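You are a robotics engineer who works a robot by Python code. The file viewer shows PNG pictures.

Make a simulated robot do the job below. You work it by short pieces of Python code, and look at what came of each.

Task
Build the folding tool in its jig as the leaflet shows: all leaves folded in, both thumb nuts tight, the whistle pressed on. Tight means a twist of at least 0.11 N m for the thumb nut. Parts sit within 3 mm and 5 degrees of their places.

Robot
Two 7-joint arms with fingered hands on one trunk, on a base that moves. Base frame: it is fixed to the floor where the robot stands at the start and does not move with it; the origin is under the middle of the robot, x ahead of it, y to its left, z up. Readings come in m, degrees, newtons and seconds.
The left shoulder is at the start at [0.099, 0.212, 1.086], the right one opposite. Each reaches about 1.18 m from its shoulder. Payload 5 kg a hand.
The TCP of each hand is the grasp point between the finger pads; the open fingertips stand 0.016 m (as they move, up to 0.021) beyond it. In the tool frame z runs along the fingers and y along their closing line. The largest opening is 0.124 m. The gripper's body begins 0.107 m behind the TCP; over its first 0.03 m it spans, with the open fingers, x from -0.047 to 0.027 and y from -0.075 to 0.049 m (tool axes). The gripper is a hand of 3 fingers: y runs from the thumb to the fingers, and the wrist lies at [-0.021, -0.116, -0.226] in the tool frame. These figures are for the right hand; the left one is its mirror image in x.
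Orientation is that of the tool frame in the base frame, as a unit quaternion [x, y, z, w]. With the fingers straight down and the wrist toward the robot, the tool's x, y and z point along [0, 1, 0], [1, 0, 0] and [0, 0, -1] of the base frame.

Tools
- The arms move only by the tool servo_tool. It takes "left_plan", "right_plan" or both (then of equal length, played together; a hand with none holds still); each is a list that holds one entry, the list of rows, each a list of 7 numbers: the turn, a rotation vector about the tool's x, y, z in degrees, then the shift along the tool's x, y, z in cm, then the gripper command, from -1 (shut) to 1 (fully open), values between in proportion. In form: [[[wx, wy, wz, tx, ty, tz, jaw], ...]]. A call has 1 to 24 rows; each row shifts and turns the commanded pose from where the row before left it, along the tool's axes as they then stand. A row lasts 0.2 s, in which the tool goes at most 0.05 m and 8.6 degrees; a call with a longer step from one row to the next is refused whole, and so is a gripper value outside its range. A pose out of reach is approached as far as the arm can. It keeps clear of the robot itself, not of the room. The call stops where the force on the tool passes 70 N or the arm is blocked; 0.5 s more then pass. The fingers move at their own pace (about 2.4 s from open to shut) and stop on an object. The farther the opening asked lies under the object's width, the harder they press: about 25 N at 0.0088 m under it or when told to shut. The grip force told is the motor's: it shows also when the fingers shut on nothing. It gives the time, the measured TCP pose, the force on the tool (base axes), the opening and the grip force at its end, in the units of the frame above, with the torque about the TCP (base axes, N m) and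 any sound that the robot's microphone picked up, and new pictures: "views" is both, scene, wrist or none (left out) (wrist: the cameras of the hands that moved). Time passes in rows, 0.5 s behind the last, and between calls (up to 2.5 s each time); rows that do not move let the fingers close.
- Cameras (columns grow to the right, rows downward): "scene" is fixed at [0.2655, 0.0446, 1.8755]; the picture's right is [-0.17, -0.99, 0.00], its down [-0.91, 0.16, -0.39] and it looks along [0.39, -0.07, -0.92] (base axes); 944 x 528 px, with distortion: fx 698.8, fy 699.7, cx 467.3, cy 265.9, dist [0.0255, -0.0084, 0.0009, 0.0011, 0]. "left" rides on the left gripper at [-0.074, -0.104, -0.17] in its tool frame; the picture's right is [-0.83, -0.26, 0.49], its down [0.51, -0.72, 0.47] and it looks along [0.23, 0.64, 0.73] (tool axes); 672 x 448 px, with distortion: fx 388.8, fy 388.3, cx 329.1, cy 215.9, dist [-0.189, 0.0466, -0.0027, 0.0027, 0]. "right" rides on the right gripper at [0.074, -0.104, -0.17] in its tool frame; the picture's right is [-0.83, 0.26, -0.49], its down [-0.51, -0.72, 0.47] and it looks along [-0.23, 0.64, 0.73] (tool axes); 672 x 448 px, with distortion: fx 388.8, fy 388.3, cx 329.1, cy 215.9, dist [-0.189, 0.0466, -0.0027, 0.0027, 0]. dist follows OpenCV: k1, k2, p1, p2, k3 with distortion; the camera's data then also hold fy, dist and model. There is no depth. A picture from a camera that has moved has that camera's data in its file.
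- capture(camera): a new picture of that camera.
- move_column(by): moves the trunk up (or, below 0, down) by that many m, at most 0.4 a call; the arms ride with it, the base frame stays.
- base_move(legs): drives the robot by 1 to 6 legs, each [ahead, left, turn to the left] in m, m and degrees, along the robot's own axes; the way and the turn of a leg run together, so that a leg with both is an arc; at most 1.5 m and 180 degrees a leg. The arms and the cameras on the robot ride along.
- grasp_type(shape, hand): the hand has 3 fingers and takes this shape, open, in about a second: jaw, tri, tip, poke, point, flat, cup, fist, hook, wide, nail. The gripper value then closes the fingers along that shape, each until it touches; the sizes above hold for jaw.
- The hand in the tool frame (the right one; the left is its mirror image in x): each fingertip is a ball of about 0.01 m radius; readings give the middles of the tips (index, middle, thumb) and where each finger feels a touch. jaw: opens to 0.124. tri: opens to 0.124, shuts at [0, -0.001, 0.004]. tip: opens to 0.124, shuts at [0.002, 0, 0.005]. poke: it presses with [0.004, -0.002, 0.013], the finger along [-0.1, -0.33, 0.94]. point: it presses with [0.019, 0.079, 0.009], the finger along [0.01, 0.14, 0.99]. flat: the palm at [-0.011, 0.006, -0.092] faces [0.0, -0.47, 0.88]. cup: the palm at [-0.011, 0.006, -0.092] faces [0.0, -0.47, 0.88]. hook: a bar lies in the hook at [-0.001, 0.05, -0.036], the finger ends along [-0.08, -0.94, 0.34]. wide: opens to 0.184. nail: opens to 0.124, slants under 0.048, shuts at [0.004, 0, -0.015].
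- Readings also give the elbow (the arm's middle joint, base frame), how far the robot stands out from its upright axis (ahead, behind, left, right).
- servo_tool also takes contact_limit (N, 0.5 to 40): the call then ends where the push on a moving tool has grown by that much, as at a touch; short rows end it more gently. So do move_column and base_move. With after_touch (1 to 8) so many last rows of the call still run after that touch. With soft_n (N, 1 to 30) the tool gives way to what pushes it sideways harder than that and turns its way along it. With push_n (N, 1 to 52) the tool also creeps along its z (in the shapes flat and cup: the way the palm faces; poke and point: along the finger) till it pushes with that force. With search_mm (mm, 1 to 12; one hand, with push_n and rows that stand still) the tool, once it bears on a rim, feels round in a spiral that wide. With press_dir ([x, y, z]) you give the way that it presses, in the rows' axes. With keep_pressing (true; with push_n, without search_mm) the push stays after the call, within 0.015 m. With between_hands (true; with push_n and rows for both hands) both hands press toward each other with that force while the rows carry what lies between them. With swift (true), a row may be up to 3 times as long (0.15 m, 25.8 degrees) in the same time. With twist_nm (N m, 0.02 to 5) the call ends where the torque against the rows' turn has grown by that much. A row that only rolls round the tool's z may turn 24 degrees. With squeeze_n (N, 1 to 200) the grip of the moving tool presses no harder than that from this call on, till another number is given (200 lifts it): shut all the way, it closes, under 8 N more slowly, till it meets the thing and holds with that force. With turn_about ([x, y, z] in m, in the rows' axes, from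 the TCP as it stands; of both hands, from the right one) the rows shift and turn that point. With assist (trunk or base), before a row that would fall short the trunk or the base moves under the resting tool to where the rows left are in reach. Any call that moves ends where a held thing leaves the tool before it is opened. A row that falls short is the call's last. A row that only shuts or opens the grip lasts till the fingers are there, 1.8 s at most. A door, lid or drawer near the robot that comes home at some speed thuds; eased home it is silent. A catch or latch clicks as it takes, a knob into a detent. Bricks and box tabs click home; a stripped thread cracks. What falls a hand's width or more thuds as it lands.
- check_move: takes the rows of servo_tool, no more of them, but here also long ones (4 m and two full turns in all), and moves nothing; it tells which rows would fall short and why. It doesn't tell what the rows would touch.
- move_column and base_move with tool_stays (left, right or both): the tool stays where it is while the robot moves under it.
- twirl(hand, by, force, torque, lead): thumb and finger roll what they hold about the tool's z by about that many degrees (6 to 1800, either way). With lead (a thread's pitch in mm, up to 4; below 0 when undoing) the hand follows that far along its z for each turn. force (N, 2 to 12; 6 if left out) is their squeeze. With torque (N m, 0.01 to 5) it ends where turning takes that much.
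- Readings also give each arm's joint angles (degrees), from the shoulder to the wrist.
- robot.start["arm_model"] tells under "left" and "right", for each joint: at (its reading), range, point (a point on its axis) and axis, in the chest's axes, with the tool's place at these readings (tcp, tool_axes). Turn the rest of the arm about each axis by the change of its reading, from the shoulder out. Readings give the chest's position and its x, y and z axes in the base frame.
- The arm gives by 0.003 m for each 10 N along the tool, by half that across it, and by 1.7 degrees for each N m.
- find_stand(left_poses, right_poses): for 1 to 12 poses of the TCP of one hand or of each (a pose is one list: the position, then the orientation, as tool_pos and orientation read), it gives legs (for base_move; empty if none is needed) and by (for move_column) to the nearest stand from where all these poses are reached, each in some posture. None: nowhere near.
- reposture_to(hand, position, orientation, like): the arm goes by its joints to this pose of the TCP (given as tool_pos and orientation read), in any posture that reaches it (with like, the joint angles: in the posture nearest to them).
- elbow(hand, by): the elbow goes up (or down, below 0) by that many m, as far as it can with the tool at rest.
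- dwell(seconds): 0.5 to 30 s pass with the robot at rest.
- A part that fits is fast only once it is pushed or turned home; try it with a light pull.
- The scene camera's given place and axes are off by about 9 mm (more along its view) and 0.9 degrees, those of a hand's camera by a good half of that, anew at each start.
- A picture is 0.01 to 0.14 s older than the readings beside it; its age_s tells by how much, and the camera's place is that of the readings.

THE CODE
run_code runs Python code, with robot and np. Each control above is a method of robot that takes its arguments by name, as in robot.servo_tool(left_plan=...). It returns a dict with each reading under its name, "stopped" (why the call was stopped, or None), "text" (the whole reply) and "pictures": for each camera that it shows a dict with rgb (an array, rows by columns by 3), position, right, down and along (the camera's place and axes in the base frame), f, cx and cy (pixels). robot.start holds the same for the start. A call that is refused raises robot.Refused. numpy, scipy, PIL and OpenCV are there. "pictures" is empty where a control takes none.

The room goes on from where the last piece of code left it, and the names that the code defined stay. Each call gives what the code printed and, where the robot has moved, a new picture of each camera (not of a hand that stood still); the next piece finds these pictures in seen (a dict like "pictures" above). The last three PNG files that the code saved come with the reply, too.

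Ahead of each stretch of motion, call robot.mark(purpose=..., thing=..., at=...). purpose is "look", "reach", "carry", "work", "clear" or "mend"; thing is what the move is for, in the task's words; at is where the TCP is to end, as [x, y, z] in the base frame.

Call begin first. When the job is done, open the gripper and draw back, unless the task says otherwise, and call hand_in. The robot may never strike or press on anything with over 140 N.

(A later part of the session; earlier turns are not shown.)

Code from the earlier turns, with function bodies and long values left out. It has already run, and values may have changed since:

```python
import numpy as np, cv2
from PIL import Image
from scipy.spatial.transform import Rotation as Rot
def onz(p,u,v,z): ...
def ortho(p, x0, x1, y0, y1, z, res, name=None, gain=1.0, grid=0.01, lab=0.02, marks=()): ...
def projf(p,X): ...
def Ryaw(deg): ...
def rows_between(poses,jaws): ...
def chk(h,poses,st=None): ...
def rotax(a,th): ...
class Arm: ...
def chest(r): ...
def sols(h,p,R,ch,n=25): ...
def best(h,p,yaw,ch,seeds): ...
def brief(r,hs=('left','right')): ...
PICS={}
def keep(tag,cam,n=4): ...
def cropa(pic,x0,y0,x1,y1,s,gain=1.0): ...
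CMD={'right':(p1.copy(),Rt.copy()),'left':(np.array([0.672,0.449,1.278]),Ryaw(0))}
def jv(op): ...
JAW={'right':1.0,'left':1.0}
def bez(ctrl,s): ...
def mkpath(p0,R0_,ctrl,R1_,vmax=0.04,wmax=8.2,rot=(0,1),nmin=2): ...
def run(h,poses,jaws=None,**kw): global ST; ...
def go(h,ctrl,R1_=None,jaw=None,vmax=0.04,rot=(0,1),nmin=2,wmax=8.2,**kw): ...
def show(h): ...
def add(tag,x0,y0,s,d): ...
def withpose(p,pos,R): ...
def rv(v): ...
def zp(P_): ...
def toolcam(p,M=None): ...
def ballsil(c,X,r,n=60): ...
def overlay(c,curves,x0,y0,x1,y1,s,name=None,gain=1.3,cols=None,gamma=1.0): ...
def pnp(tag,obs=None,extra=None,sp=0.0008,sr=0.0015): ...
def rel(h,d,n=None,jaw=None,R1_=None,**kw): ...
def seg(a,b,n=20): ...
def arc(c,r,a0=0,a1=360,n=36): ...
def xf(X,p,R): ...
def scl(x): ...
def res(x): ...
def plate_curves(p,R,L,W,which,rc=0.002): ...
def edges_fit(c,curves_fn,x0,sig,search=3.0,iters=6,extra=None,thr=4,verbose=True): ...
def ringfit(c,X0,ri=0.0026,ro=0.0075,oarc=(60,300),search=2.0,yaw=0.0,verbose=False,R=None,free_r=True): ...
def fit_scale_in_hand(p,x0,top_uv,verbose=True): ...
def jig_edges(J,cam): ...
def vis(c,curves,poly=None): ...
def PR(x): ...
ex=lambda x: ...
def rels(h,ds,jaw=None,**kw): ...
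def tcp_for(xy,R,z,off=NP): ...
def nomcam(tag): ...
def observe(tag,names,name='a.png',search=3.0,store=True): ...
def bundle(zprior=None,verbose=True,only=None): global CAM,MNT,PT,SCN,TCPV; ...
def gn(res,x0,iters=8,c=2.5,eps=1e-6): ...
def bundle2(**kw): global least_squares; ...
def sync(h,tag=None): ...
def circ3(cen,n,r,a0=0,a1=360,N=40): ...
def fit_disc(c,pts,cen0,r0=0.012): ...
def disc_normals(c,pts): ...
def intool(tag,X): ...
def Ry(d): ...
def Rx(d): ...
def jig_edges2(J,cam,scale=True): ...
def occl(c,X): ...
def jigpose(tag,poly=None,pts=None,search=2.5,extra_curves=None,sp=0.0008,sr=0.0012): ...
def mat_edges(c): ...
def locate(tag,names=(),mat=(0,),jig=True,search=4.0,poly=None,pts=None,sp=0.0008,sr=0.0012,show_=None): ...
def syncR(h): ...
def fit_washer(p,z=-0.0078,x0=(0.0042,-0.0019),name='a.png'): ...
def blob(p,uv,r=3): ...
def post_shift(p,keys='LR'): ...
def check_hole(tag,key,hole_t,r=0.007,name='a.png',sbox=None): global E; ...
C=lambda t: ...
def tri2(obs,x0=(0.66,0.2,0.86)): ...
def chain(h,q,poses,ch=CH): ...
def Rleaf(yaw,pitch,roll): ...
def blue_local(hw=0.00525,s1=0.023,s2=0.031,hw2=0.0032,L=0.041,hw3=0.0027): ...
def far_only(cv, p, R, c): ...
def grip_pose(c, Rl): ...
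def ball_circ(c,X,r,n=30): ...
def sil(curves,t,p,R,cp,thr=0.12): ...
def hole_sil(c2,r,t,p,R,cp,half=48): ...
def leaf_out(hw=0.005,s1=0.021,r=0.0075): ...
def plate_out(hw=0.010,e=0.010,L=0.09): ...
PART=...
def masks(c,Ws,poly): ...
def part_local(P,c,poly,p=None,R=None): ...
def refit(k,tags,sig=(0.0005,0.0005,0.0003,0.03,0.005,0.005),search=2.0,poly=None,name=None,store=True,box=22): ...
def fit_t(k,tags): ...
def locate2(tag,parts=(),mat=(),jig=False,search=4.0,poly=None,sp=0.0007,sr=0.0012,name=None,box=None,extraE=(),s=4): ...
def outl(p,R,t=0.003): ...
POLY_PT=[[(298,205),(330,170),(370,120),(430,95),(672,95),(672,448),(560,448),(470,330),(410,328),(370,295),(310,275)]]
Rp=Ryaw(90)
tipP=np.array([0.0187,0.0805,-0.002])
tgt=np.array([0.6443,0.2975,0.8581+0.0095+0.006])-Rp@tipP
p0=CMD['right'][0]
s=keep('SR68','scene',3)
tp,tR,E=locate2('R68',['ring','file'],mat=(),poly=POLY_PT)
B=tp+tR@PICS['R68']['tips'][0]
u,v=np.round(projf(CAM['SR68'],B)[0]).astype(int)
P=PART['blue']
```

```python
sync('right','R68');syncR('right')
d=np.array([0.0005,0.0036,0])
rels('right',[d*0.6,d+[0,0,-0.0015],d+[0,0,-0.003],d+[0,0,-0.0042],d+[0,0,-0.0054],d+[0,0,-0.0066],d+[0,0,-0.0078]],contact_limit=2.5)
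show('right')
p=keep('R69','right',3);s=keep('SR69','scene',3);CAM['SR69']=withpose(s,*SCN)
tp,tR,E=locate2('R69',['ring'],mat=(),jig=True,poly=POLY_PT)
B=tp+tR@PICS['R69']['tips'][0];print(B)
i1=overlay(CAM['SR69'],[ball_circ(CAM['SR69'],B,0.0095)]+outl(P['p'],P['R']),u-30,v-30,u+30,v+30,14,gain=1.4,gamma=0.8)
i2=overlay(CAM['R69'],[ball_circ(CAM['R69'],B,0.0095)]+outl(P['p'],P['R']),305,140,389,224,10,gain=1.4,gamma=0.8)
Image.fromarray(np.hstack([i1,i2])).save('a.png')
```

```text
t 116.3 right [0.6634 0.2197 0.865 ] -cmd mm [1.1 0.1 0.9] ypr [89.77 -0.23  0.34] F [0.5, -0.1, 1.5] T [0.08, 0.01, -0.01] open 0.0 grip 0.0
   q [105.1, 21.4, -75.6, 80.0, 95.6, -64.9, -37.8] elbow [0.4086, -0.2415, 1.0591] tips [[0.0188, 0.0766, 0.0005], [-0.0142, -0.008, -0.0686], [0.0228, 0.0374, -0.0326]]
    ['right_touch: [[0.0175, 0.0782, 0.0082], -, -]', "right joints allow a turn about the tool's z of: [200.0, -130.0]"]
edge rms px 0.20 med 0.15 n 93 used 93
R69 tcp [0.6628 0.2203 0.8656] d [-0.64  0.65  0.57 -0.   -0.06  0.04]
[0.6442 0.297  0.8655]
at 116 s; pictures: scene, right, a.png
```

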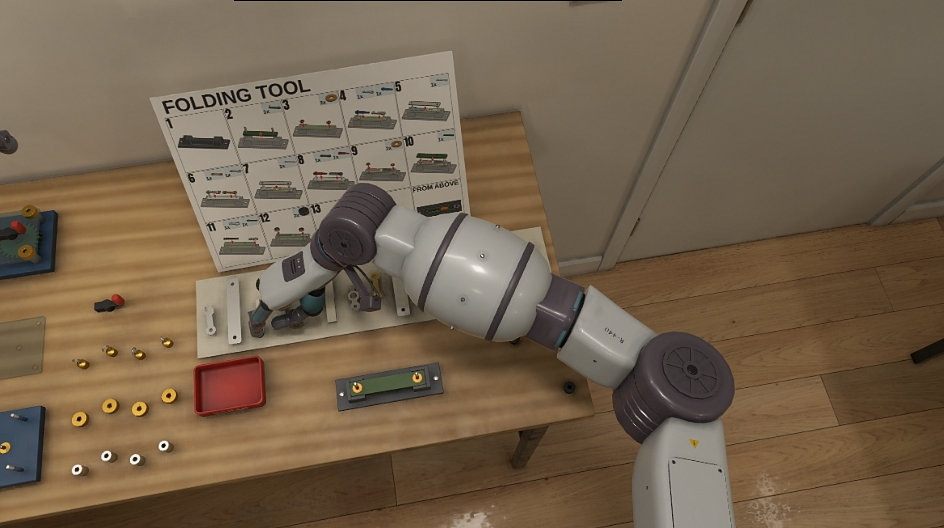

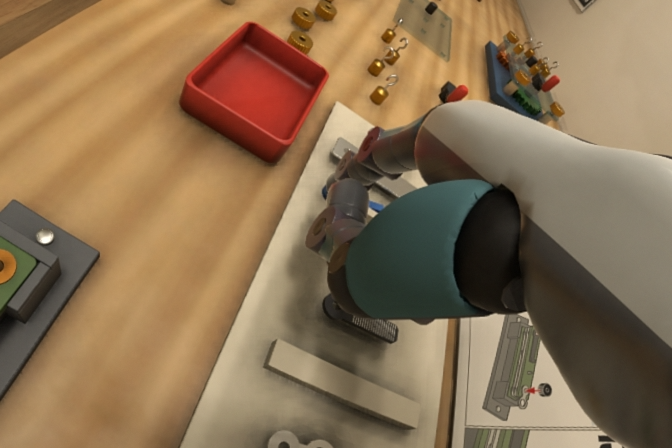

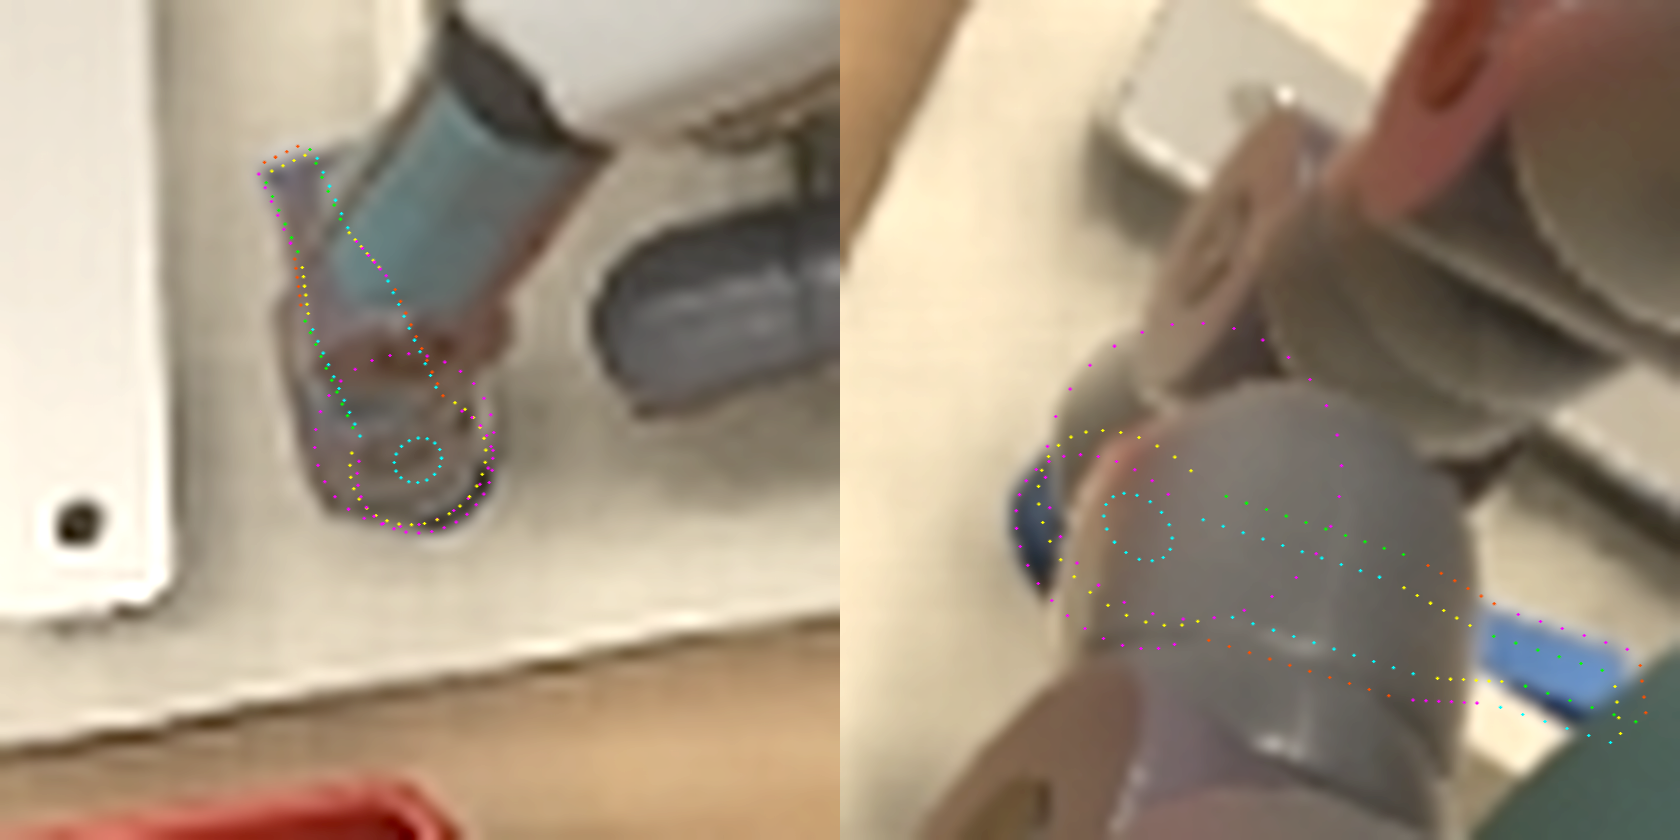

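```python
sync('right','R69');p0,R0=CMD['right']
h0=np.array([0.6443,0.2975]);h1=np.array([0.626,0.286]);h2=np.array([0.573,0.219])
ts=np.array([0.04,0.10,0.18,0.26,0.33,0.39,0.45,0.51,0.58,0.65,0.72,0.79,0.86,0.92,0.97,1.0])
offs=[]
for t in ts:
    h=(1-t)**2*h0+2*t*(1-t)*h1+t*t*h2;dd=max(0,0.6205-h[0])*1000
    offs.append([h[0]-h0[0],h[1]-h0[1],-0.0005-(3-22.5/(7.5+1.5*dd))/1000])
robot.mark(purpose='mend',thing='blue driver leaf',at=[float(v) for v in p0+offs[-1]])
rels('right',offs,push_n=3)
show('right')
p=keep('R70','right',3);s=keep('SR70','scene',3);CAM['SR70']=withpose(s,*SCN)
ortho(CAM['SR70'],0.50,0.70,0.12,0.34,0.855,0.0002,'a.png',gain=1.1)
```

```text
t 120.0 right [0.591  0.1399 0.8571] -cmd mm [-0.5 -1.9 -5.3] ypr [89.77 -0.34  0.12] F [0.5, -0.2, 2.0] T [0.15, 0.01, 0.0] open 0.1188 grip 0.0
   q [101.2, 33.8, -74.2, 96.6, 93.9, -63.9, -33.7] elbow [0.3617, -0.3359, 1.0469] tips [[0.0186, 0.0777, 0.0001], [-0.0142, -0.008, -0.0686], [0.0228, 0.0374, -0.0326]]
    ['right_touch: [[0.0188, 0.0778, 0.0074], -, -]', "right joints allow a turn about the tool's z of: [180.0, -150.0]"]
at 120 s; pictures: scene, right, a.png
```

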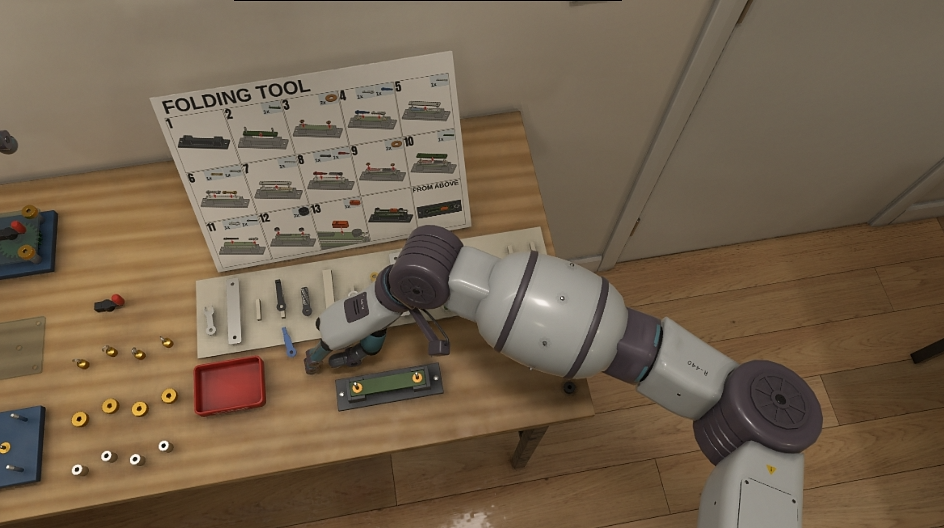

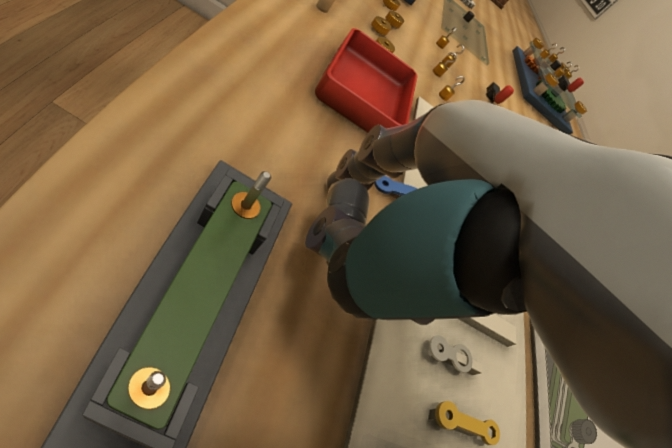

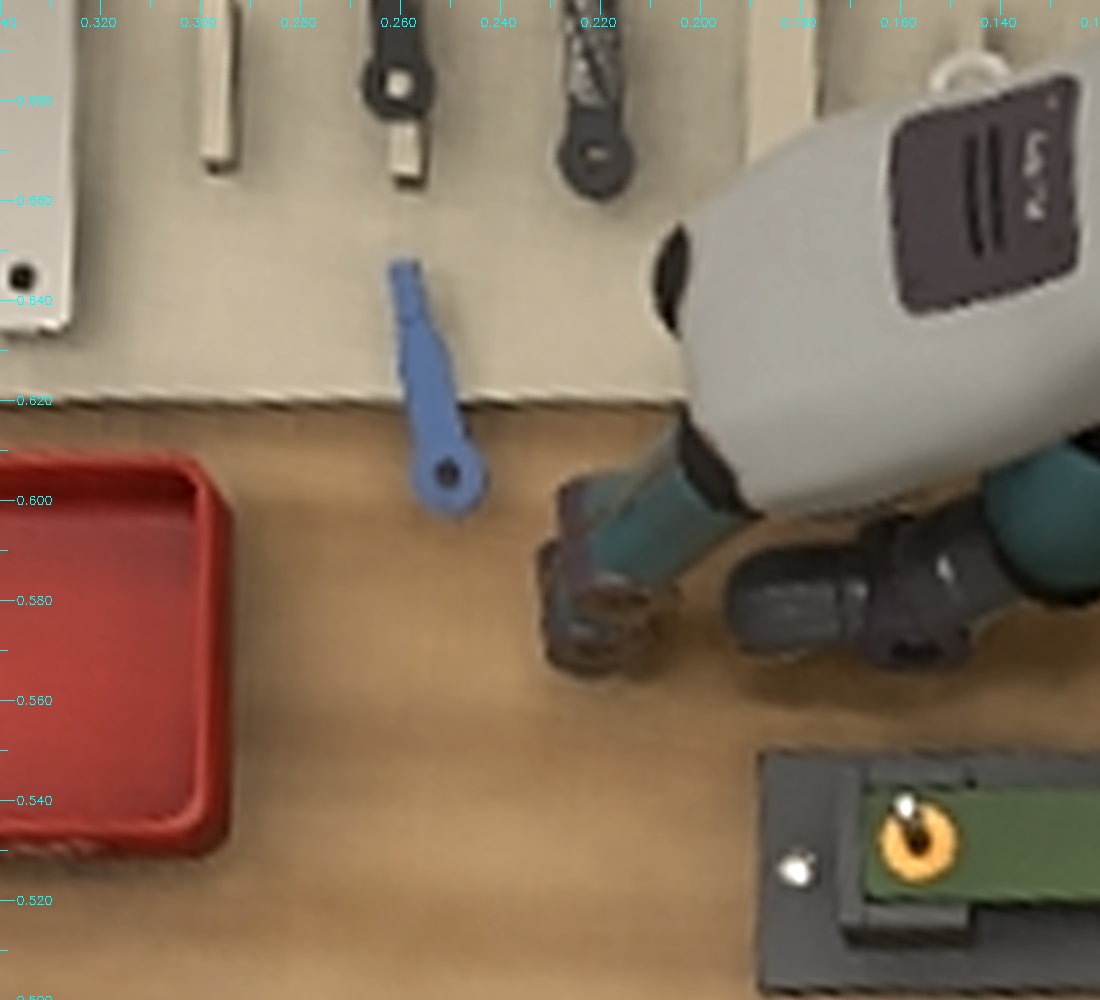

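```python
POLY_PT2=[[(302,215),(325,170),(370,120),(430,95),(672,95),(672,448),(560,448),(500,325),(410,330),(350,322),(320,280)]]
tp,tR,E=locate2('R70',['ring','yellow'],mat=(),jig=True,poly=POLY_PT2,search=5)
print('ball',tp+tR@PICS['R70']['tips'][0])
c=CAM['R70'];cS=CAM['SR70']
P=PART['blue'];P.update(p=np.array([0.6055,0.2505,0.856]),R=Rleaf(np.radians(12),np.radians(8),0))
P['out']=leaf_out()+[seg([0.040,0.003,0],[0.031,0.003,0],8),seg([0.031,-0.003,0],[0.040,-0.003,0],8),seg([0.041,-0.002,0],[0.041,0.002,0],4)]
POLY70=[[(302,215),(325,170),(370,120),(430,95),(672,95),(672,448),(560,448),(500,325),(410,330),(350,322),(320,280)]]
POLY70=[[(302,215),(325,170),(370,120),(430,95),(672,95),(672,448),(350,322),(350,235),(385,205),(420,186),(400,172),(368,178),(366,220)]]
refit('blue',['R70','SR70'],sig=(0.002,0.002,0.002,0.1,0.1,0.03),search=4,poly=POLY70)
refit('blue',['R70','SR70'],sig=(0.002,0.002,0.002,0.1,0.1,0.03),search=2,poly=POLY70)
print(P['p'],Rot.from_matrix(P['R']).as_euler('ZYX',degrees=True))
u,v=np.round(projf(cS,P['p'])[0]).astype(int)
i1=overlay(cS,outl(P['p'],P['R']),u-25,v-38,u+25,v+12,16,gain=1.2,cols=[(255,0,255)]*9+[(0,255,255)]*9)
i2=overlay(c,outl(P['p'],P['R']),365,150,445,230,10,gain=1.2,cols=[(255,0,255)]*9+[(0,255,255)]*9)
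Image.fromarray(np.hstack([i1,i2])).save('a.png')
overlay(c,[seg([0.6206,0.05,z],[0.6206,0.16,z],25) for z in (0.8551,0.852,0.850)],335,310,400,448,9,'b.png',gain=1.3)
```

```text
edge rms px 0.22 med 0.15 n 297 used 276
R70 tcp [0.5915 0.1426 0.8568] d [ 0.52  2.72 -0.26 -0.11  0.07 -0.  ]
ball [0.5732 0.2204 0.8571]
edge rms px 0.32 med 0.24 n 138 used 133
blue d [-0.22  0.34  0.98] [-1.07 -3.99 -2.41]
edge rms px 0.25 med 0.19 n 121 used 116
blue d [ 0.13  0.25 -1.17] [-0.44  3.13 -3.48]
[0.6054 0.2511 0.8558] [10.6204 -7.1554 -5.7196]
at 120 s; pictures: a.png, b.png
```

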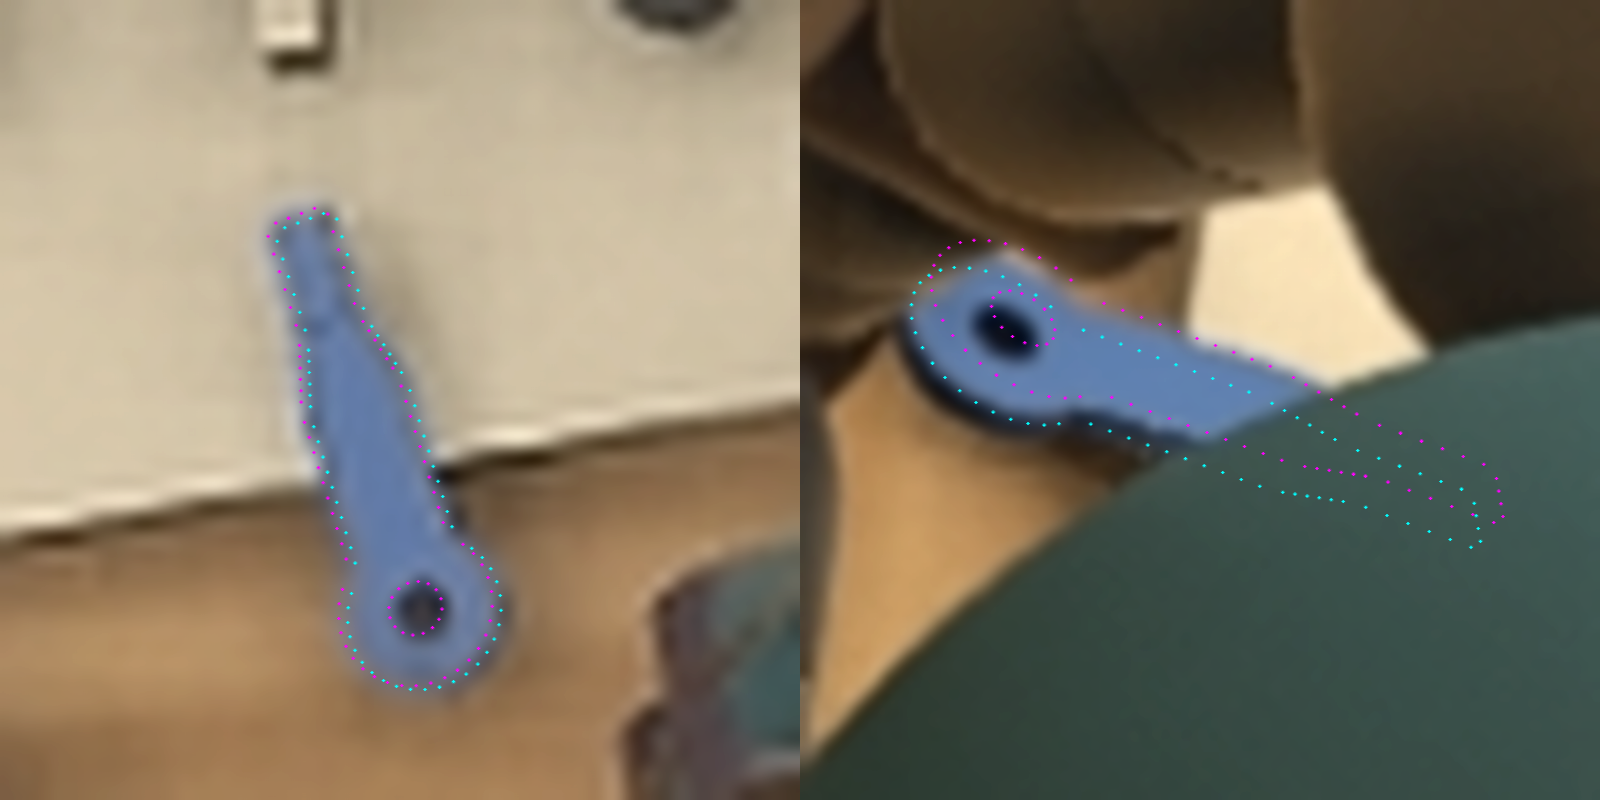

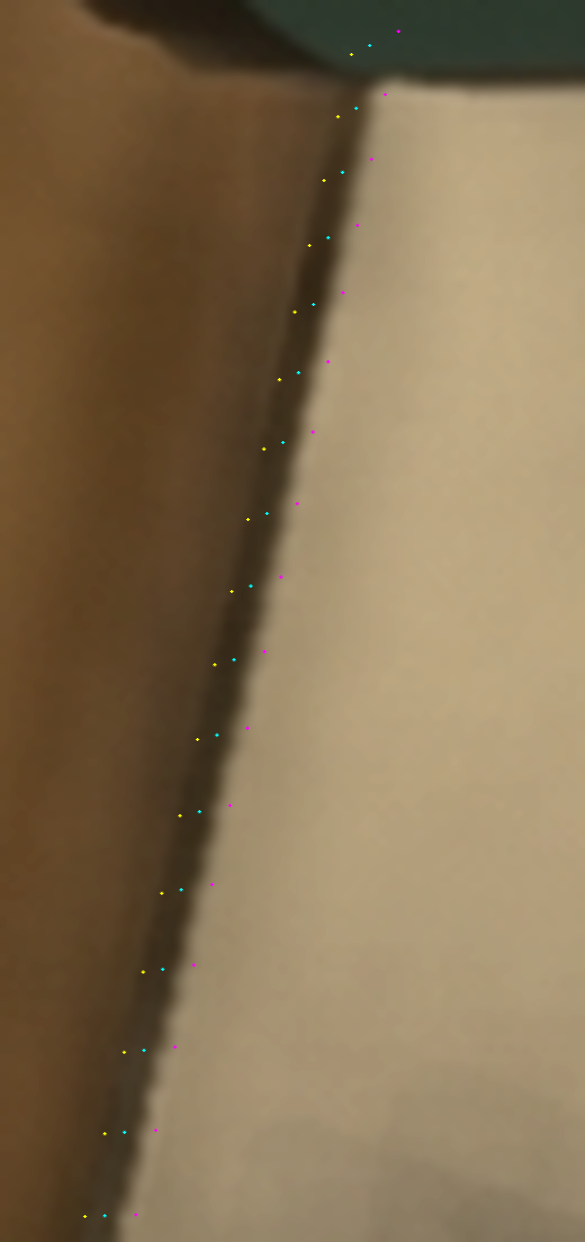

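```python
P['p']=np.array([0.6054,0.2508,0.8548]);P['R']=Rleaf(np.radians(11),np.radians(10),0)
sync('right','R70');syncR('right')
NG=np.array([0.003,-0.0008,-0.0062])  # middle between the nail tips, tool frame
Rn=Ryaw(97)@Ry(3)
g=P['p']+P['R']@[0.0135,0,0];g[2]=0.8558
pn=g-Rn@NG;print(g,pn)
robot.mark(purpose='reach',thing='blue driver leaf',at=[float(v) for v in pn])
p0=CMD['right'][0]
go('right',[p0+[0,0,0.03],p0+[0.008,0.03,0.048]],vmax=0.02)
ST=robot.grasp_type(shape='nail',hand='right');JAW['right']=1.0
go('right',[[pn[0],pn[1],0.905]],Rn,jaw=jv(0.010),vmax=0.012,nmin=9)
go('right',[pn+[0,0,0.024]],Rn,jaw=jv(0.010),vmax=0.012,nmin=4)
show('right')
p=keep('R71','right',3);s=keep('SR71','scene',3);CAM['SR71']=withpose(s,*SCN)
ortho(CAM['SR71'],0.52,0.70,0.16,0.36,0.885,0.0002,'a.png',gain=1.2)
```

```text
[0.6185 0.2533 0.8558] [0.621  0.2545 0.8495]
t 126.2 right [0.6205 0.2536 0.8727] -cmd mm [-0.5 -0.9 -0.8] ypr [96.89  0.26  3.23] F [-0.1, 0.6, -1.1] T [0.03, -0.02, -0.05] open 0.0098 grip 0.1
   q [104.4, 18.1, -74.1, 80.8, 97.6, -70.0, -39.4] elbow [0.4119, -0.2149, 1.0499] tips [[0.0056, 0.0145, -0.014], [-0.0136, -0.0032, -0.0574], [0.0031, -0.0167, -0.0173]]
    ["right joints allow a turn about the tool's z of: [200.0, -130.0]"]
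at 126 s; pictures: scene, right, a.png
```

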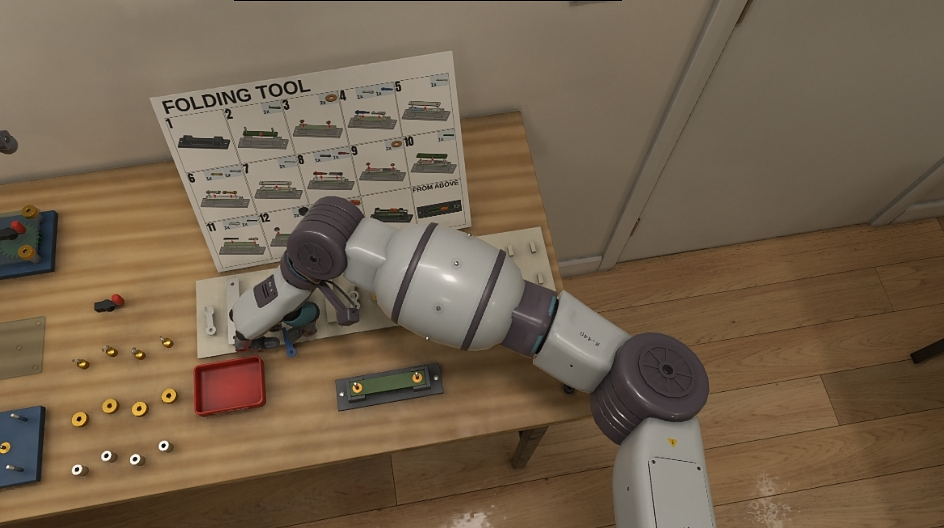

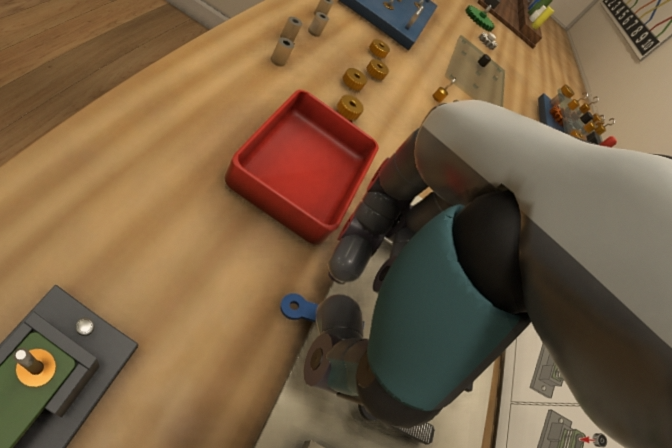

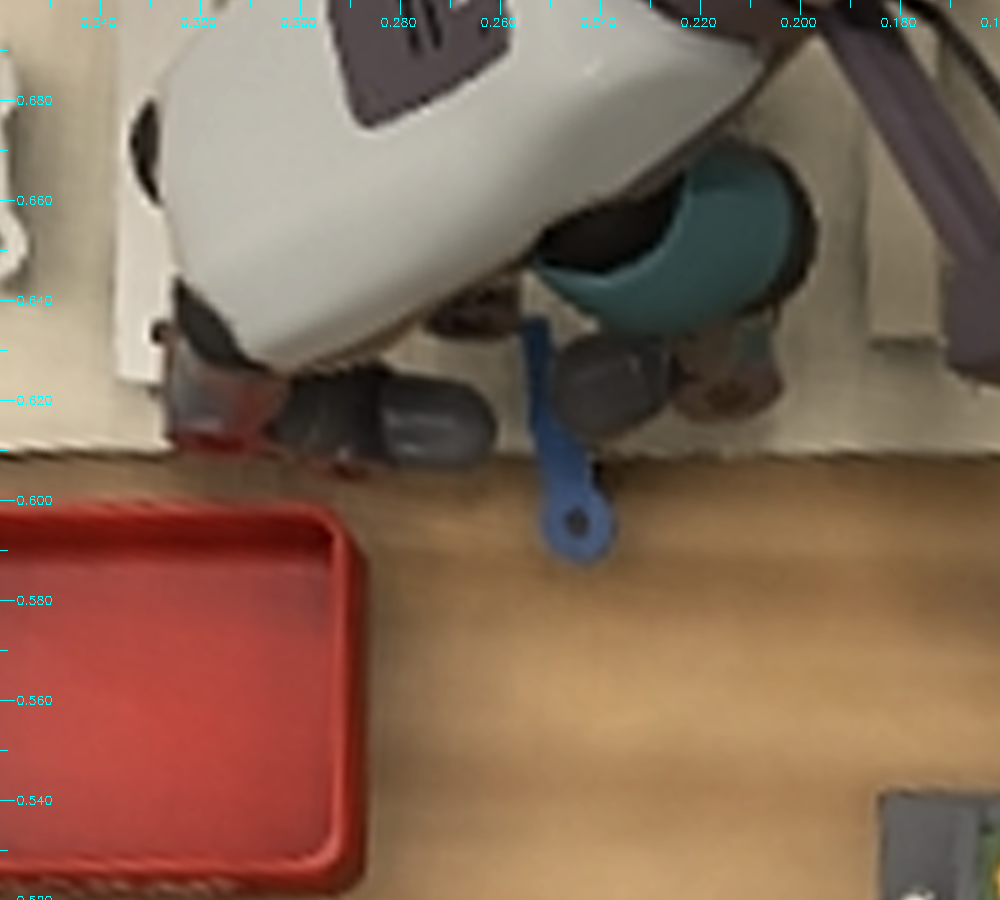

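```python
POLY_N=[[(326,262),(345,220),(385,160),(420,120),(430,95),(672,95),(672,448),(440,448),(395,420),(355,408),(300,388),(300,355),(314,335),(313,305),(330,288)]]
tp,tR,E=locate2('R71',[],mat=(0,),jig=True,poly=POLY_N,search=5,name='b.png',box=(0,200,420,448),s=4)
refit('blue',['R71','SR70'],sig=(0.002,0.002,0.001,0.05,0.05,0.02),search=3,poly=POLY_N)
print(P['p'],Rot.from_matrix(P['R']).as_euler('ZYX',degrees=True))
i1=overlay(cS,outl(P['p'],P['R']),u-25,v-38,u+25,v+12,16,gain=1.2,cols=[(255,0,255)]*9+[(0,255,255)]*9)
i2=overlay(CAM['R71'],outl(P['p'],P['R']),270,265,350,345,10,gain=1.2,cols=[(255,0,255)]*9+[(0,255,255)]*9)
Image.fromarray(np.hstack([i1,i2])).save('a.png')
print('nail mid',tp+tR@NG,'in leaf',P['R'].T@(tp+tR@NG-P['p']))
```

```text
edge rms px 0.21 med 0.13 n 105 used 104
R71 tcp [0.6208 0.2549 0.8746] d [ 0.31  1.25  1.92 -0.03 -0.04 -0.09]
edge rms px 0.19 med 0.14 n 140 used 130
blue d [ 0.81  0.4  -0.97] [-0.63  1.35 -0.21]
[0.6062 0.2512 0.8538] [ 10.3578 -11.3477  -0.0966]
nail mid [0.6183 0.2538 0.881 ] in leaf [0.0174 0.0003 0.0242]
at 126 s; pictures: b.png, a.png
```

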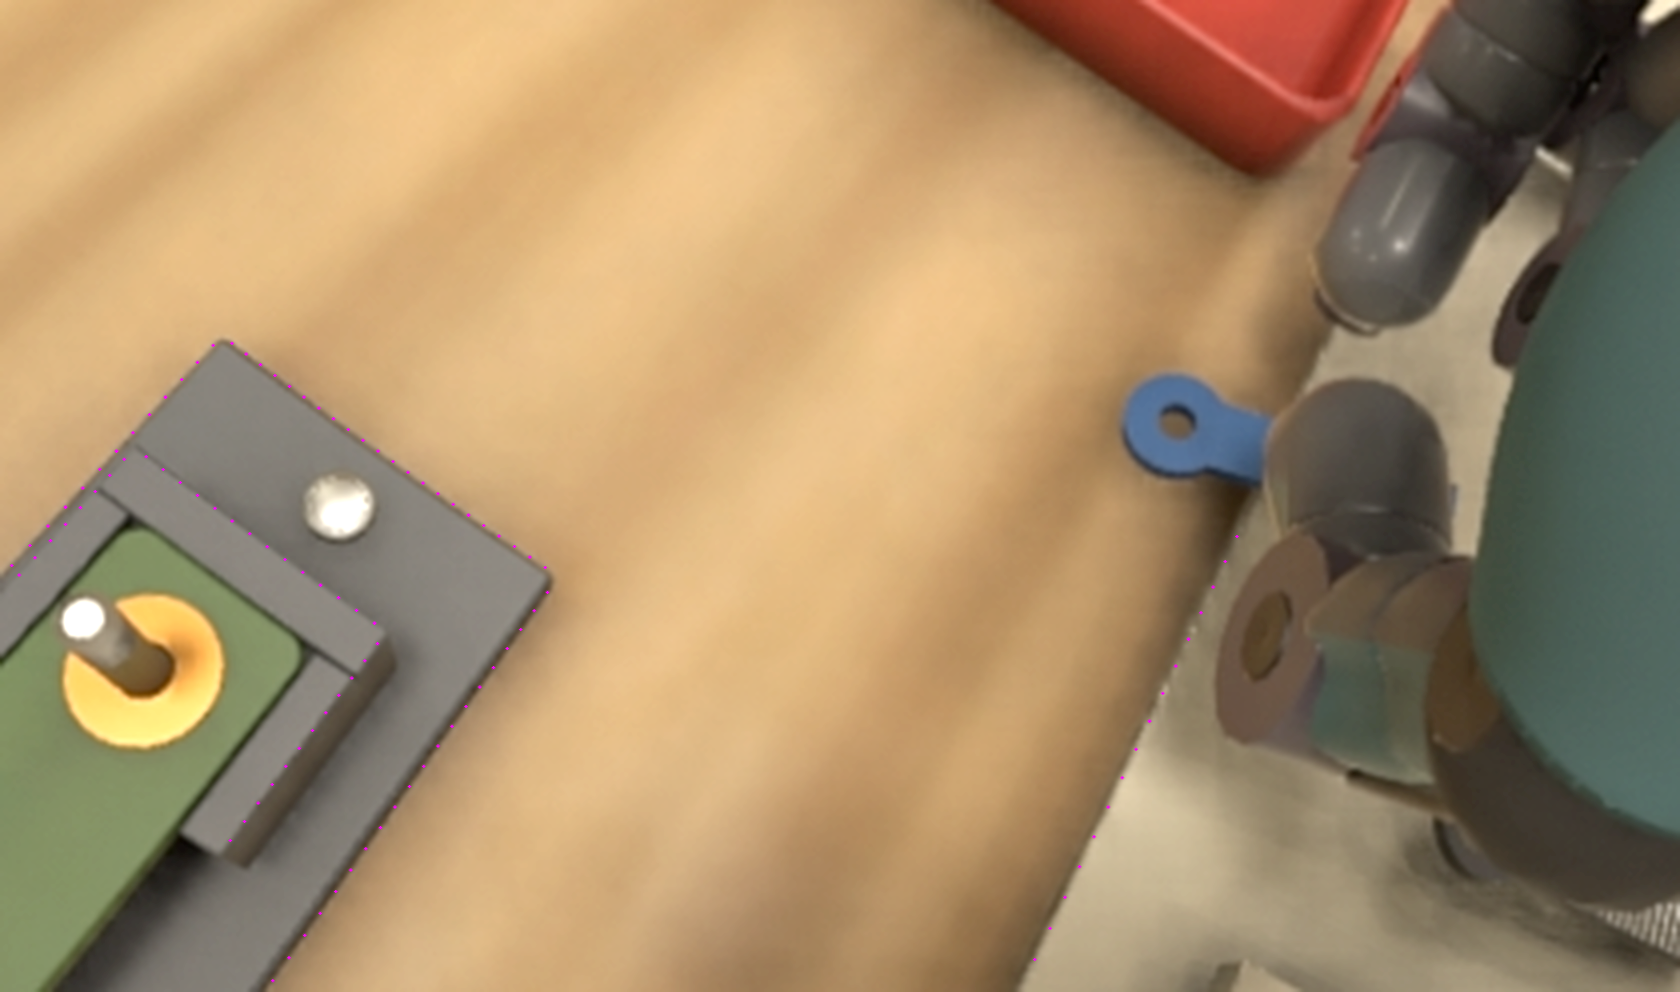

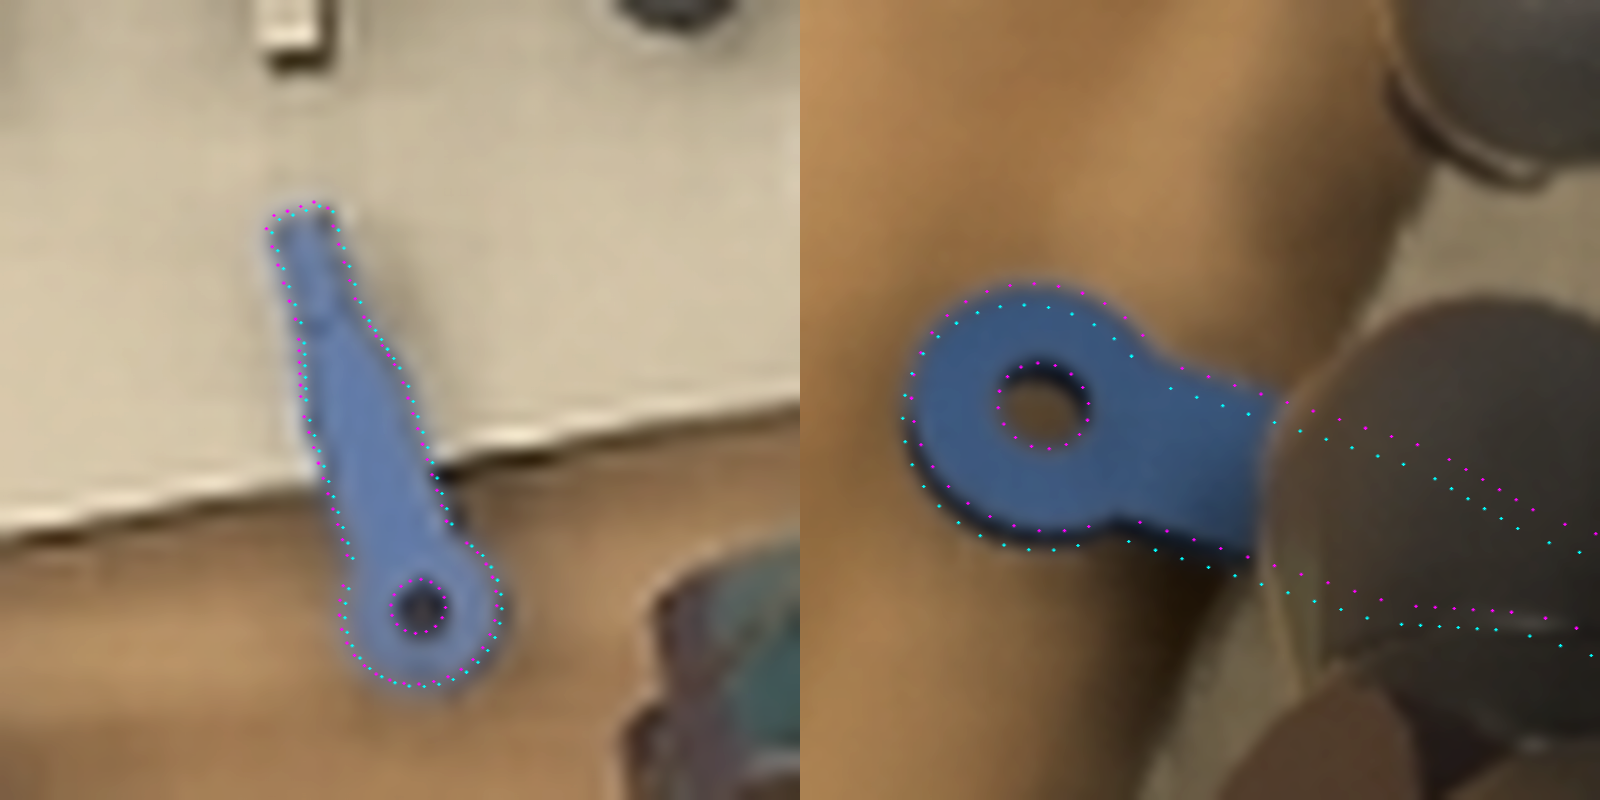

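```python
sync('right','R71');syncR('right')
rels('right',[(0.0007,-0.0002,-z/1000) for z in (3,7.5,12,16.5,20,22,23.5,24.7,25.9,27.1)],contact_limit=2.5)
show('right')
p=keep('R72','right',3);s=keep('SR72','scene',3);CAM['SR72']=withpose(s,*SCN)
tp,tR,E=locate2('R72',[],mat=(0,),jig=True,poly=POLY_N,search=5)
print('nail mid',tp+tR@NG,'in leaf',P['R'].T@(tp+tR@NG-P['p']))
i1=overlay(CAM['SR72'],outl(P['p'],P['R']),u-25,v-38,u+25,v+12,16,gain=1.4,gamma=0.8,cols=[(255,0,255)]*9+[(0,255,255)]*9)
i2=overlay(CAM['R72'],outl(P['p'],P['R']),285,250,365,330,10,gain=1.4,gamma=0.8,cols=[(255,0,255)]*9+[(0,255,255)]*9)
Image.fromarray(np.hstack([i1,i2])).save('a.png')
```

```text
!! stopped in row 9 (right hand): the force on the tool changed by as much as was asked; the commanded pose now lies on the row's line, as far along as the tool got []
t 128.5 right [0.6227 0.254  0.8497] -cmd mm [ 1.2 -0.7  2.2] ypr [96.89  0.26  3.23] F [0.7, 0.3, -0.1] T [0.01, -0.02, 0.0] open 0.0098 grip 0.1
   q [103.1, 18.0, -75.2, 79.8, 97.2, -68.6, -41.0] elbow [0.4134, -0.2193, 1.0439] tips [[0.0056, 0.0145, -0.014], [-0.0136, -0.0032, -0.0574], [0.0031, -0.0167, -0.0173]]
    ['right_touch: [[0.0003, 0.0085, -0.0067], -, -]', "right joints allow a turn about the tool's z of: [200.0, -130.0]", "stopped in row 9 (right hand): the force on the tool changed by as much as was asked; the commanded pose now lies on the row's line, as far along as the tool got"]
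edge rms px 0.21 med 0.13 n 83 used 83
R72 tcp [0.6226 0.2542 0.85  ] d [-0.1   0.24  0.32 -0.04 -0.05 -0.02]
nail mid [0.6201 0.2532 0.8564] in leaf [ 0.0142 -0.0006 -0.0002]
at 129 s; pictures: scene, right, a.png
```

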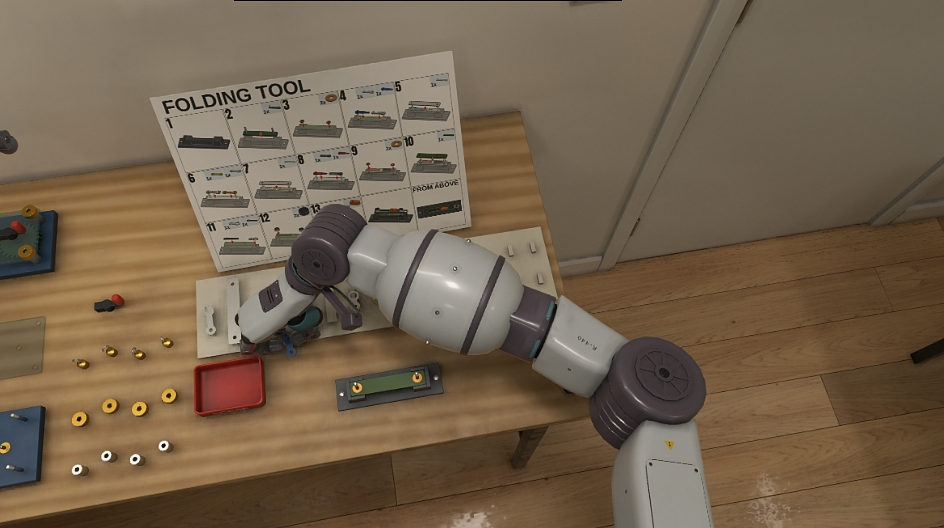

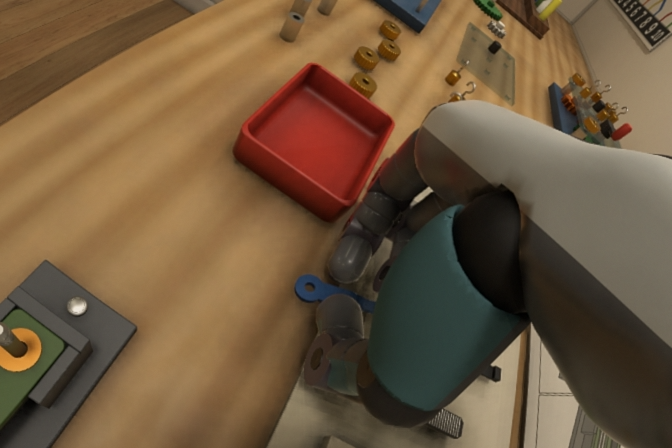

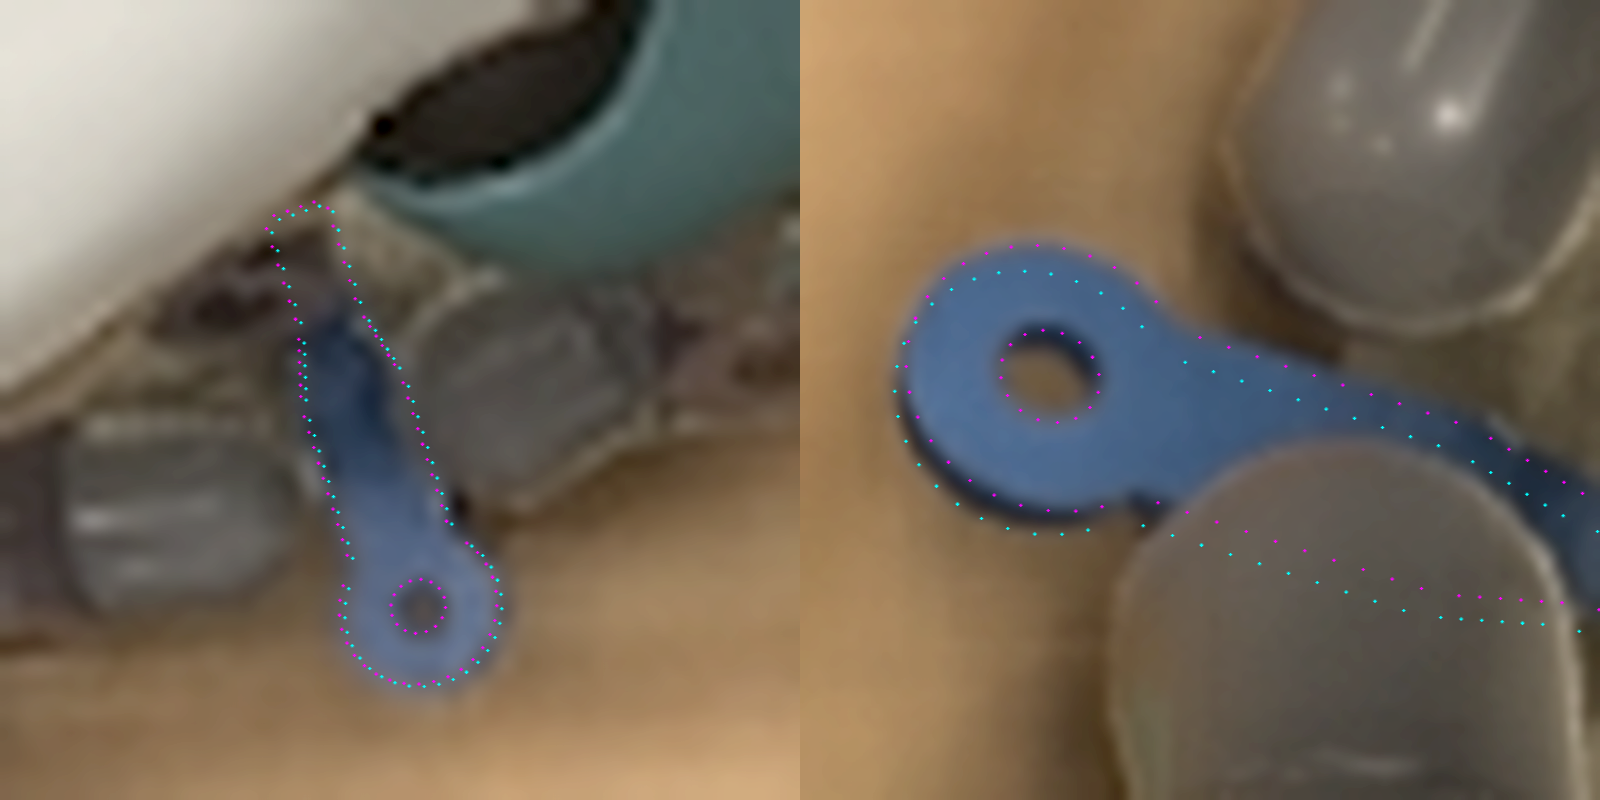

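```python
sync('right','R72')
rels('right',[(0,0.0002,0),(0,0.0002,0),(0,0.0002,0)],jaw=-1,squeeze_n=5)
show('right')
p=keep('R73','right',3);s=keep('SR73','scene',3);CAM['SR73']=withpose(s,*SCN)
tp,tR,E=locate2('R73',[],mat=(0,),jig=True,poly=POLY_N,search=5)
i1=overlay(CAM['SR73'],outl(P['p'],P['R']),u-25,v-38,u+25,v+12,16,gain=1.4,gamma=0.8,cols=[(255,0,255)]*9+[(0,255,255)]*9)
i2=overlay(CAM['R73'],outl(P['p'],P['R']),285,250,365,330,10,gain=1.4,gamma=0.8,cols=[(255,0,255)]*9+[(0,255,255)]*9)
Image.fromarray(np.hstack([i1,i2])).save('a.png')
```

```text
t 130.0 right [0.6227 0.254  0.8501] -cmd mm [ 0.1 -0.4  0.1] ypr [96.89  0.26  3.23] F [0.3, -0.8, 2.6] T [-0.02, -0.03, 0.0] open 0.0029 grip 4.7
   q [103.1, 18.0, -75.2, 79.8, 97.2, -68.6, -40.9] elbow [0.4134, -0.2193, 1.0439] tips [[0.0059, 0.0113, -0.014], [-0.0131, -0.005, -0.0669], [0.0023, -0.0145, -0.0158]]
    ['left_mean force: [0.08, -0.19, -0.22]', 'right_mean force: [0.04, 0.14, 1.41]', 'right_touch: [[-0.0002, 0.0035, -0.0059], -, [-0.0014, -0.0064, -0.0062]]', "right joints allow a turn about the tool's z of: [200.0, -130.0]"]
edge rms px 0.21 med 0.15 n 84 used 84
R73 tcp [0.6227 0.2542 0.8505] d [-0.04  0.17  0.41 -0.05 -0.04 -0.04]
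at 130 s; pictures: scene, right, a.png
```

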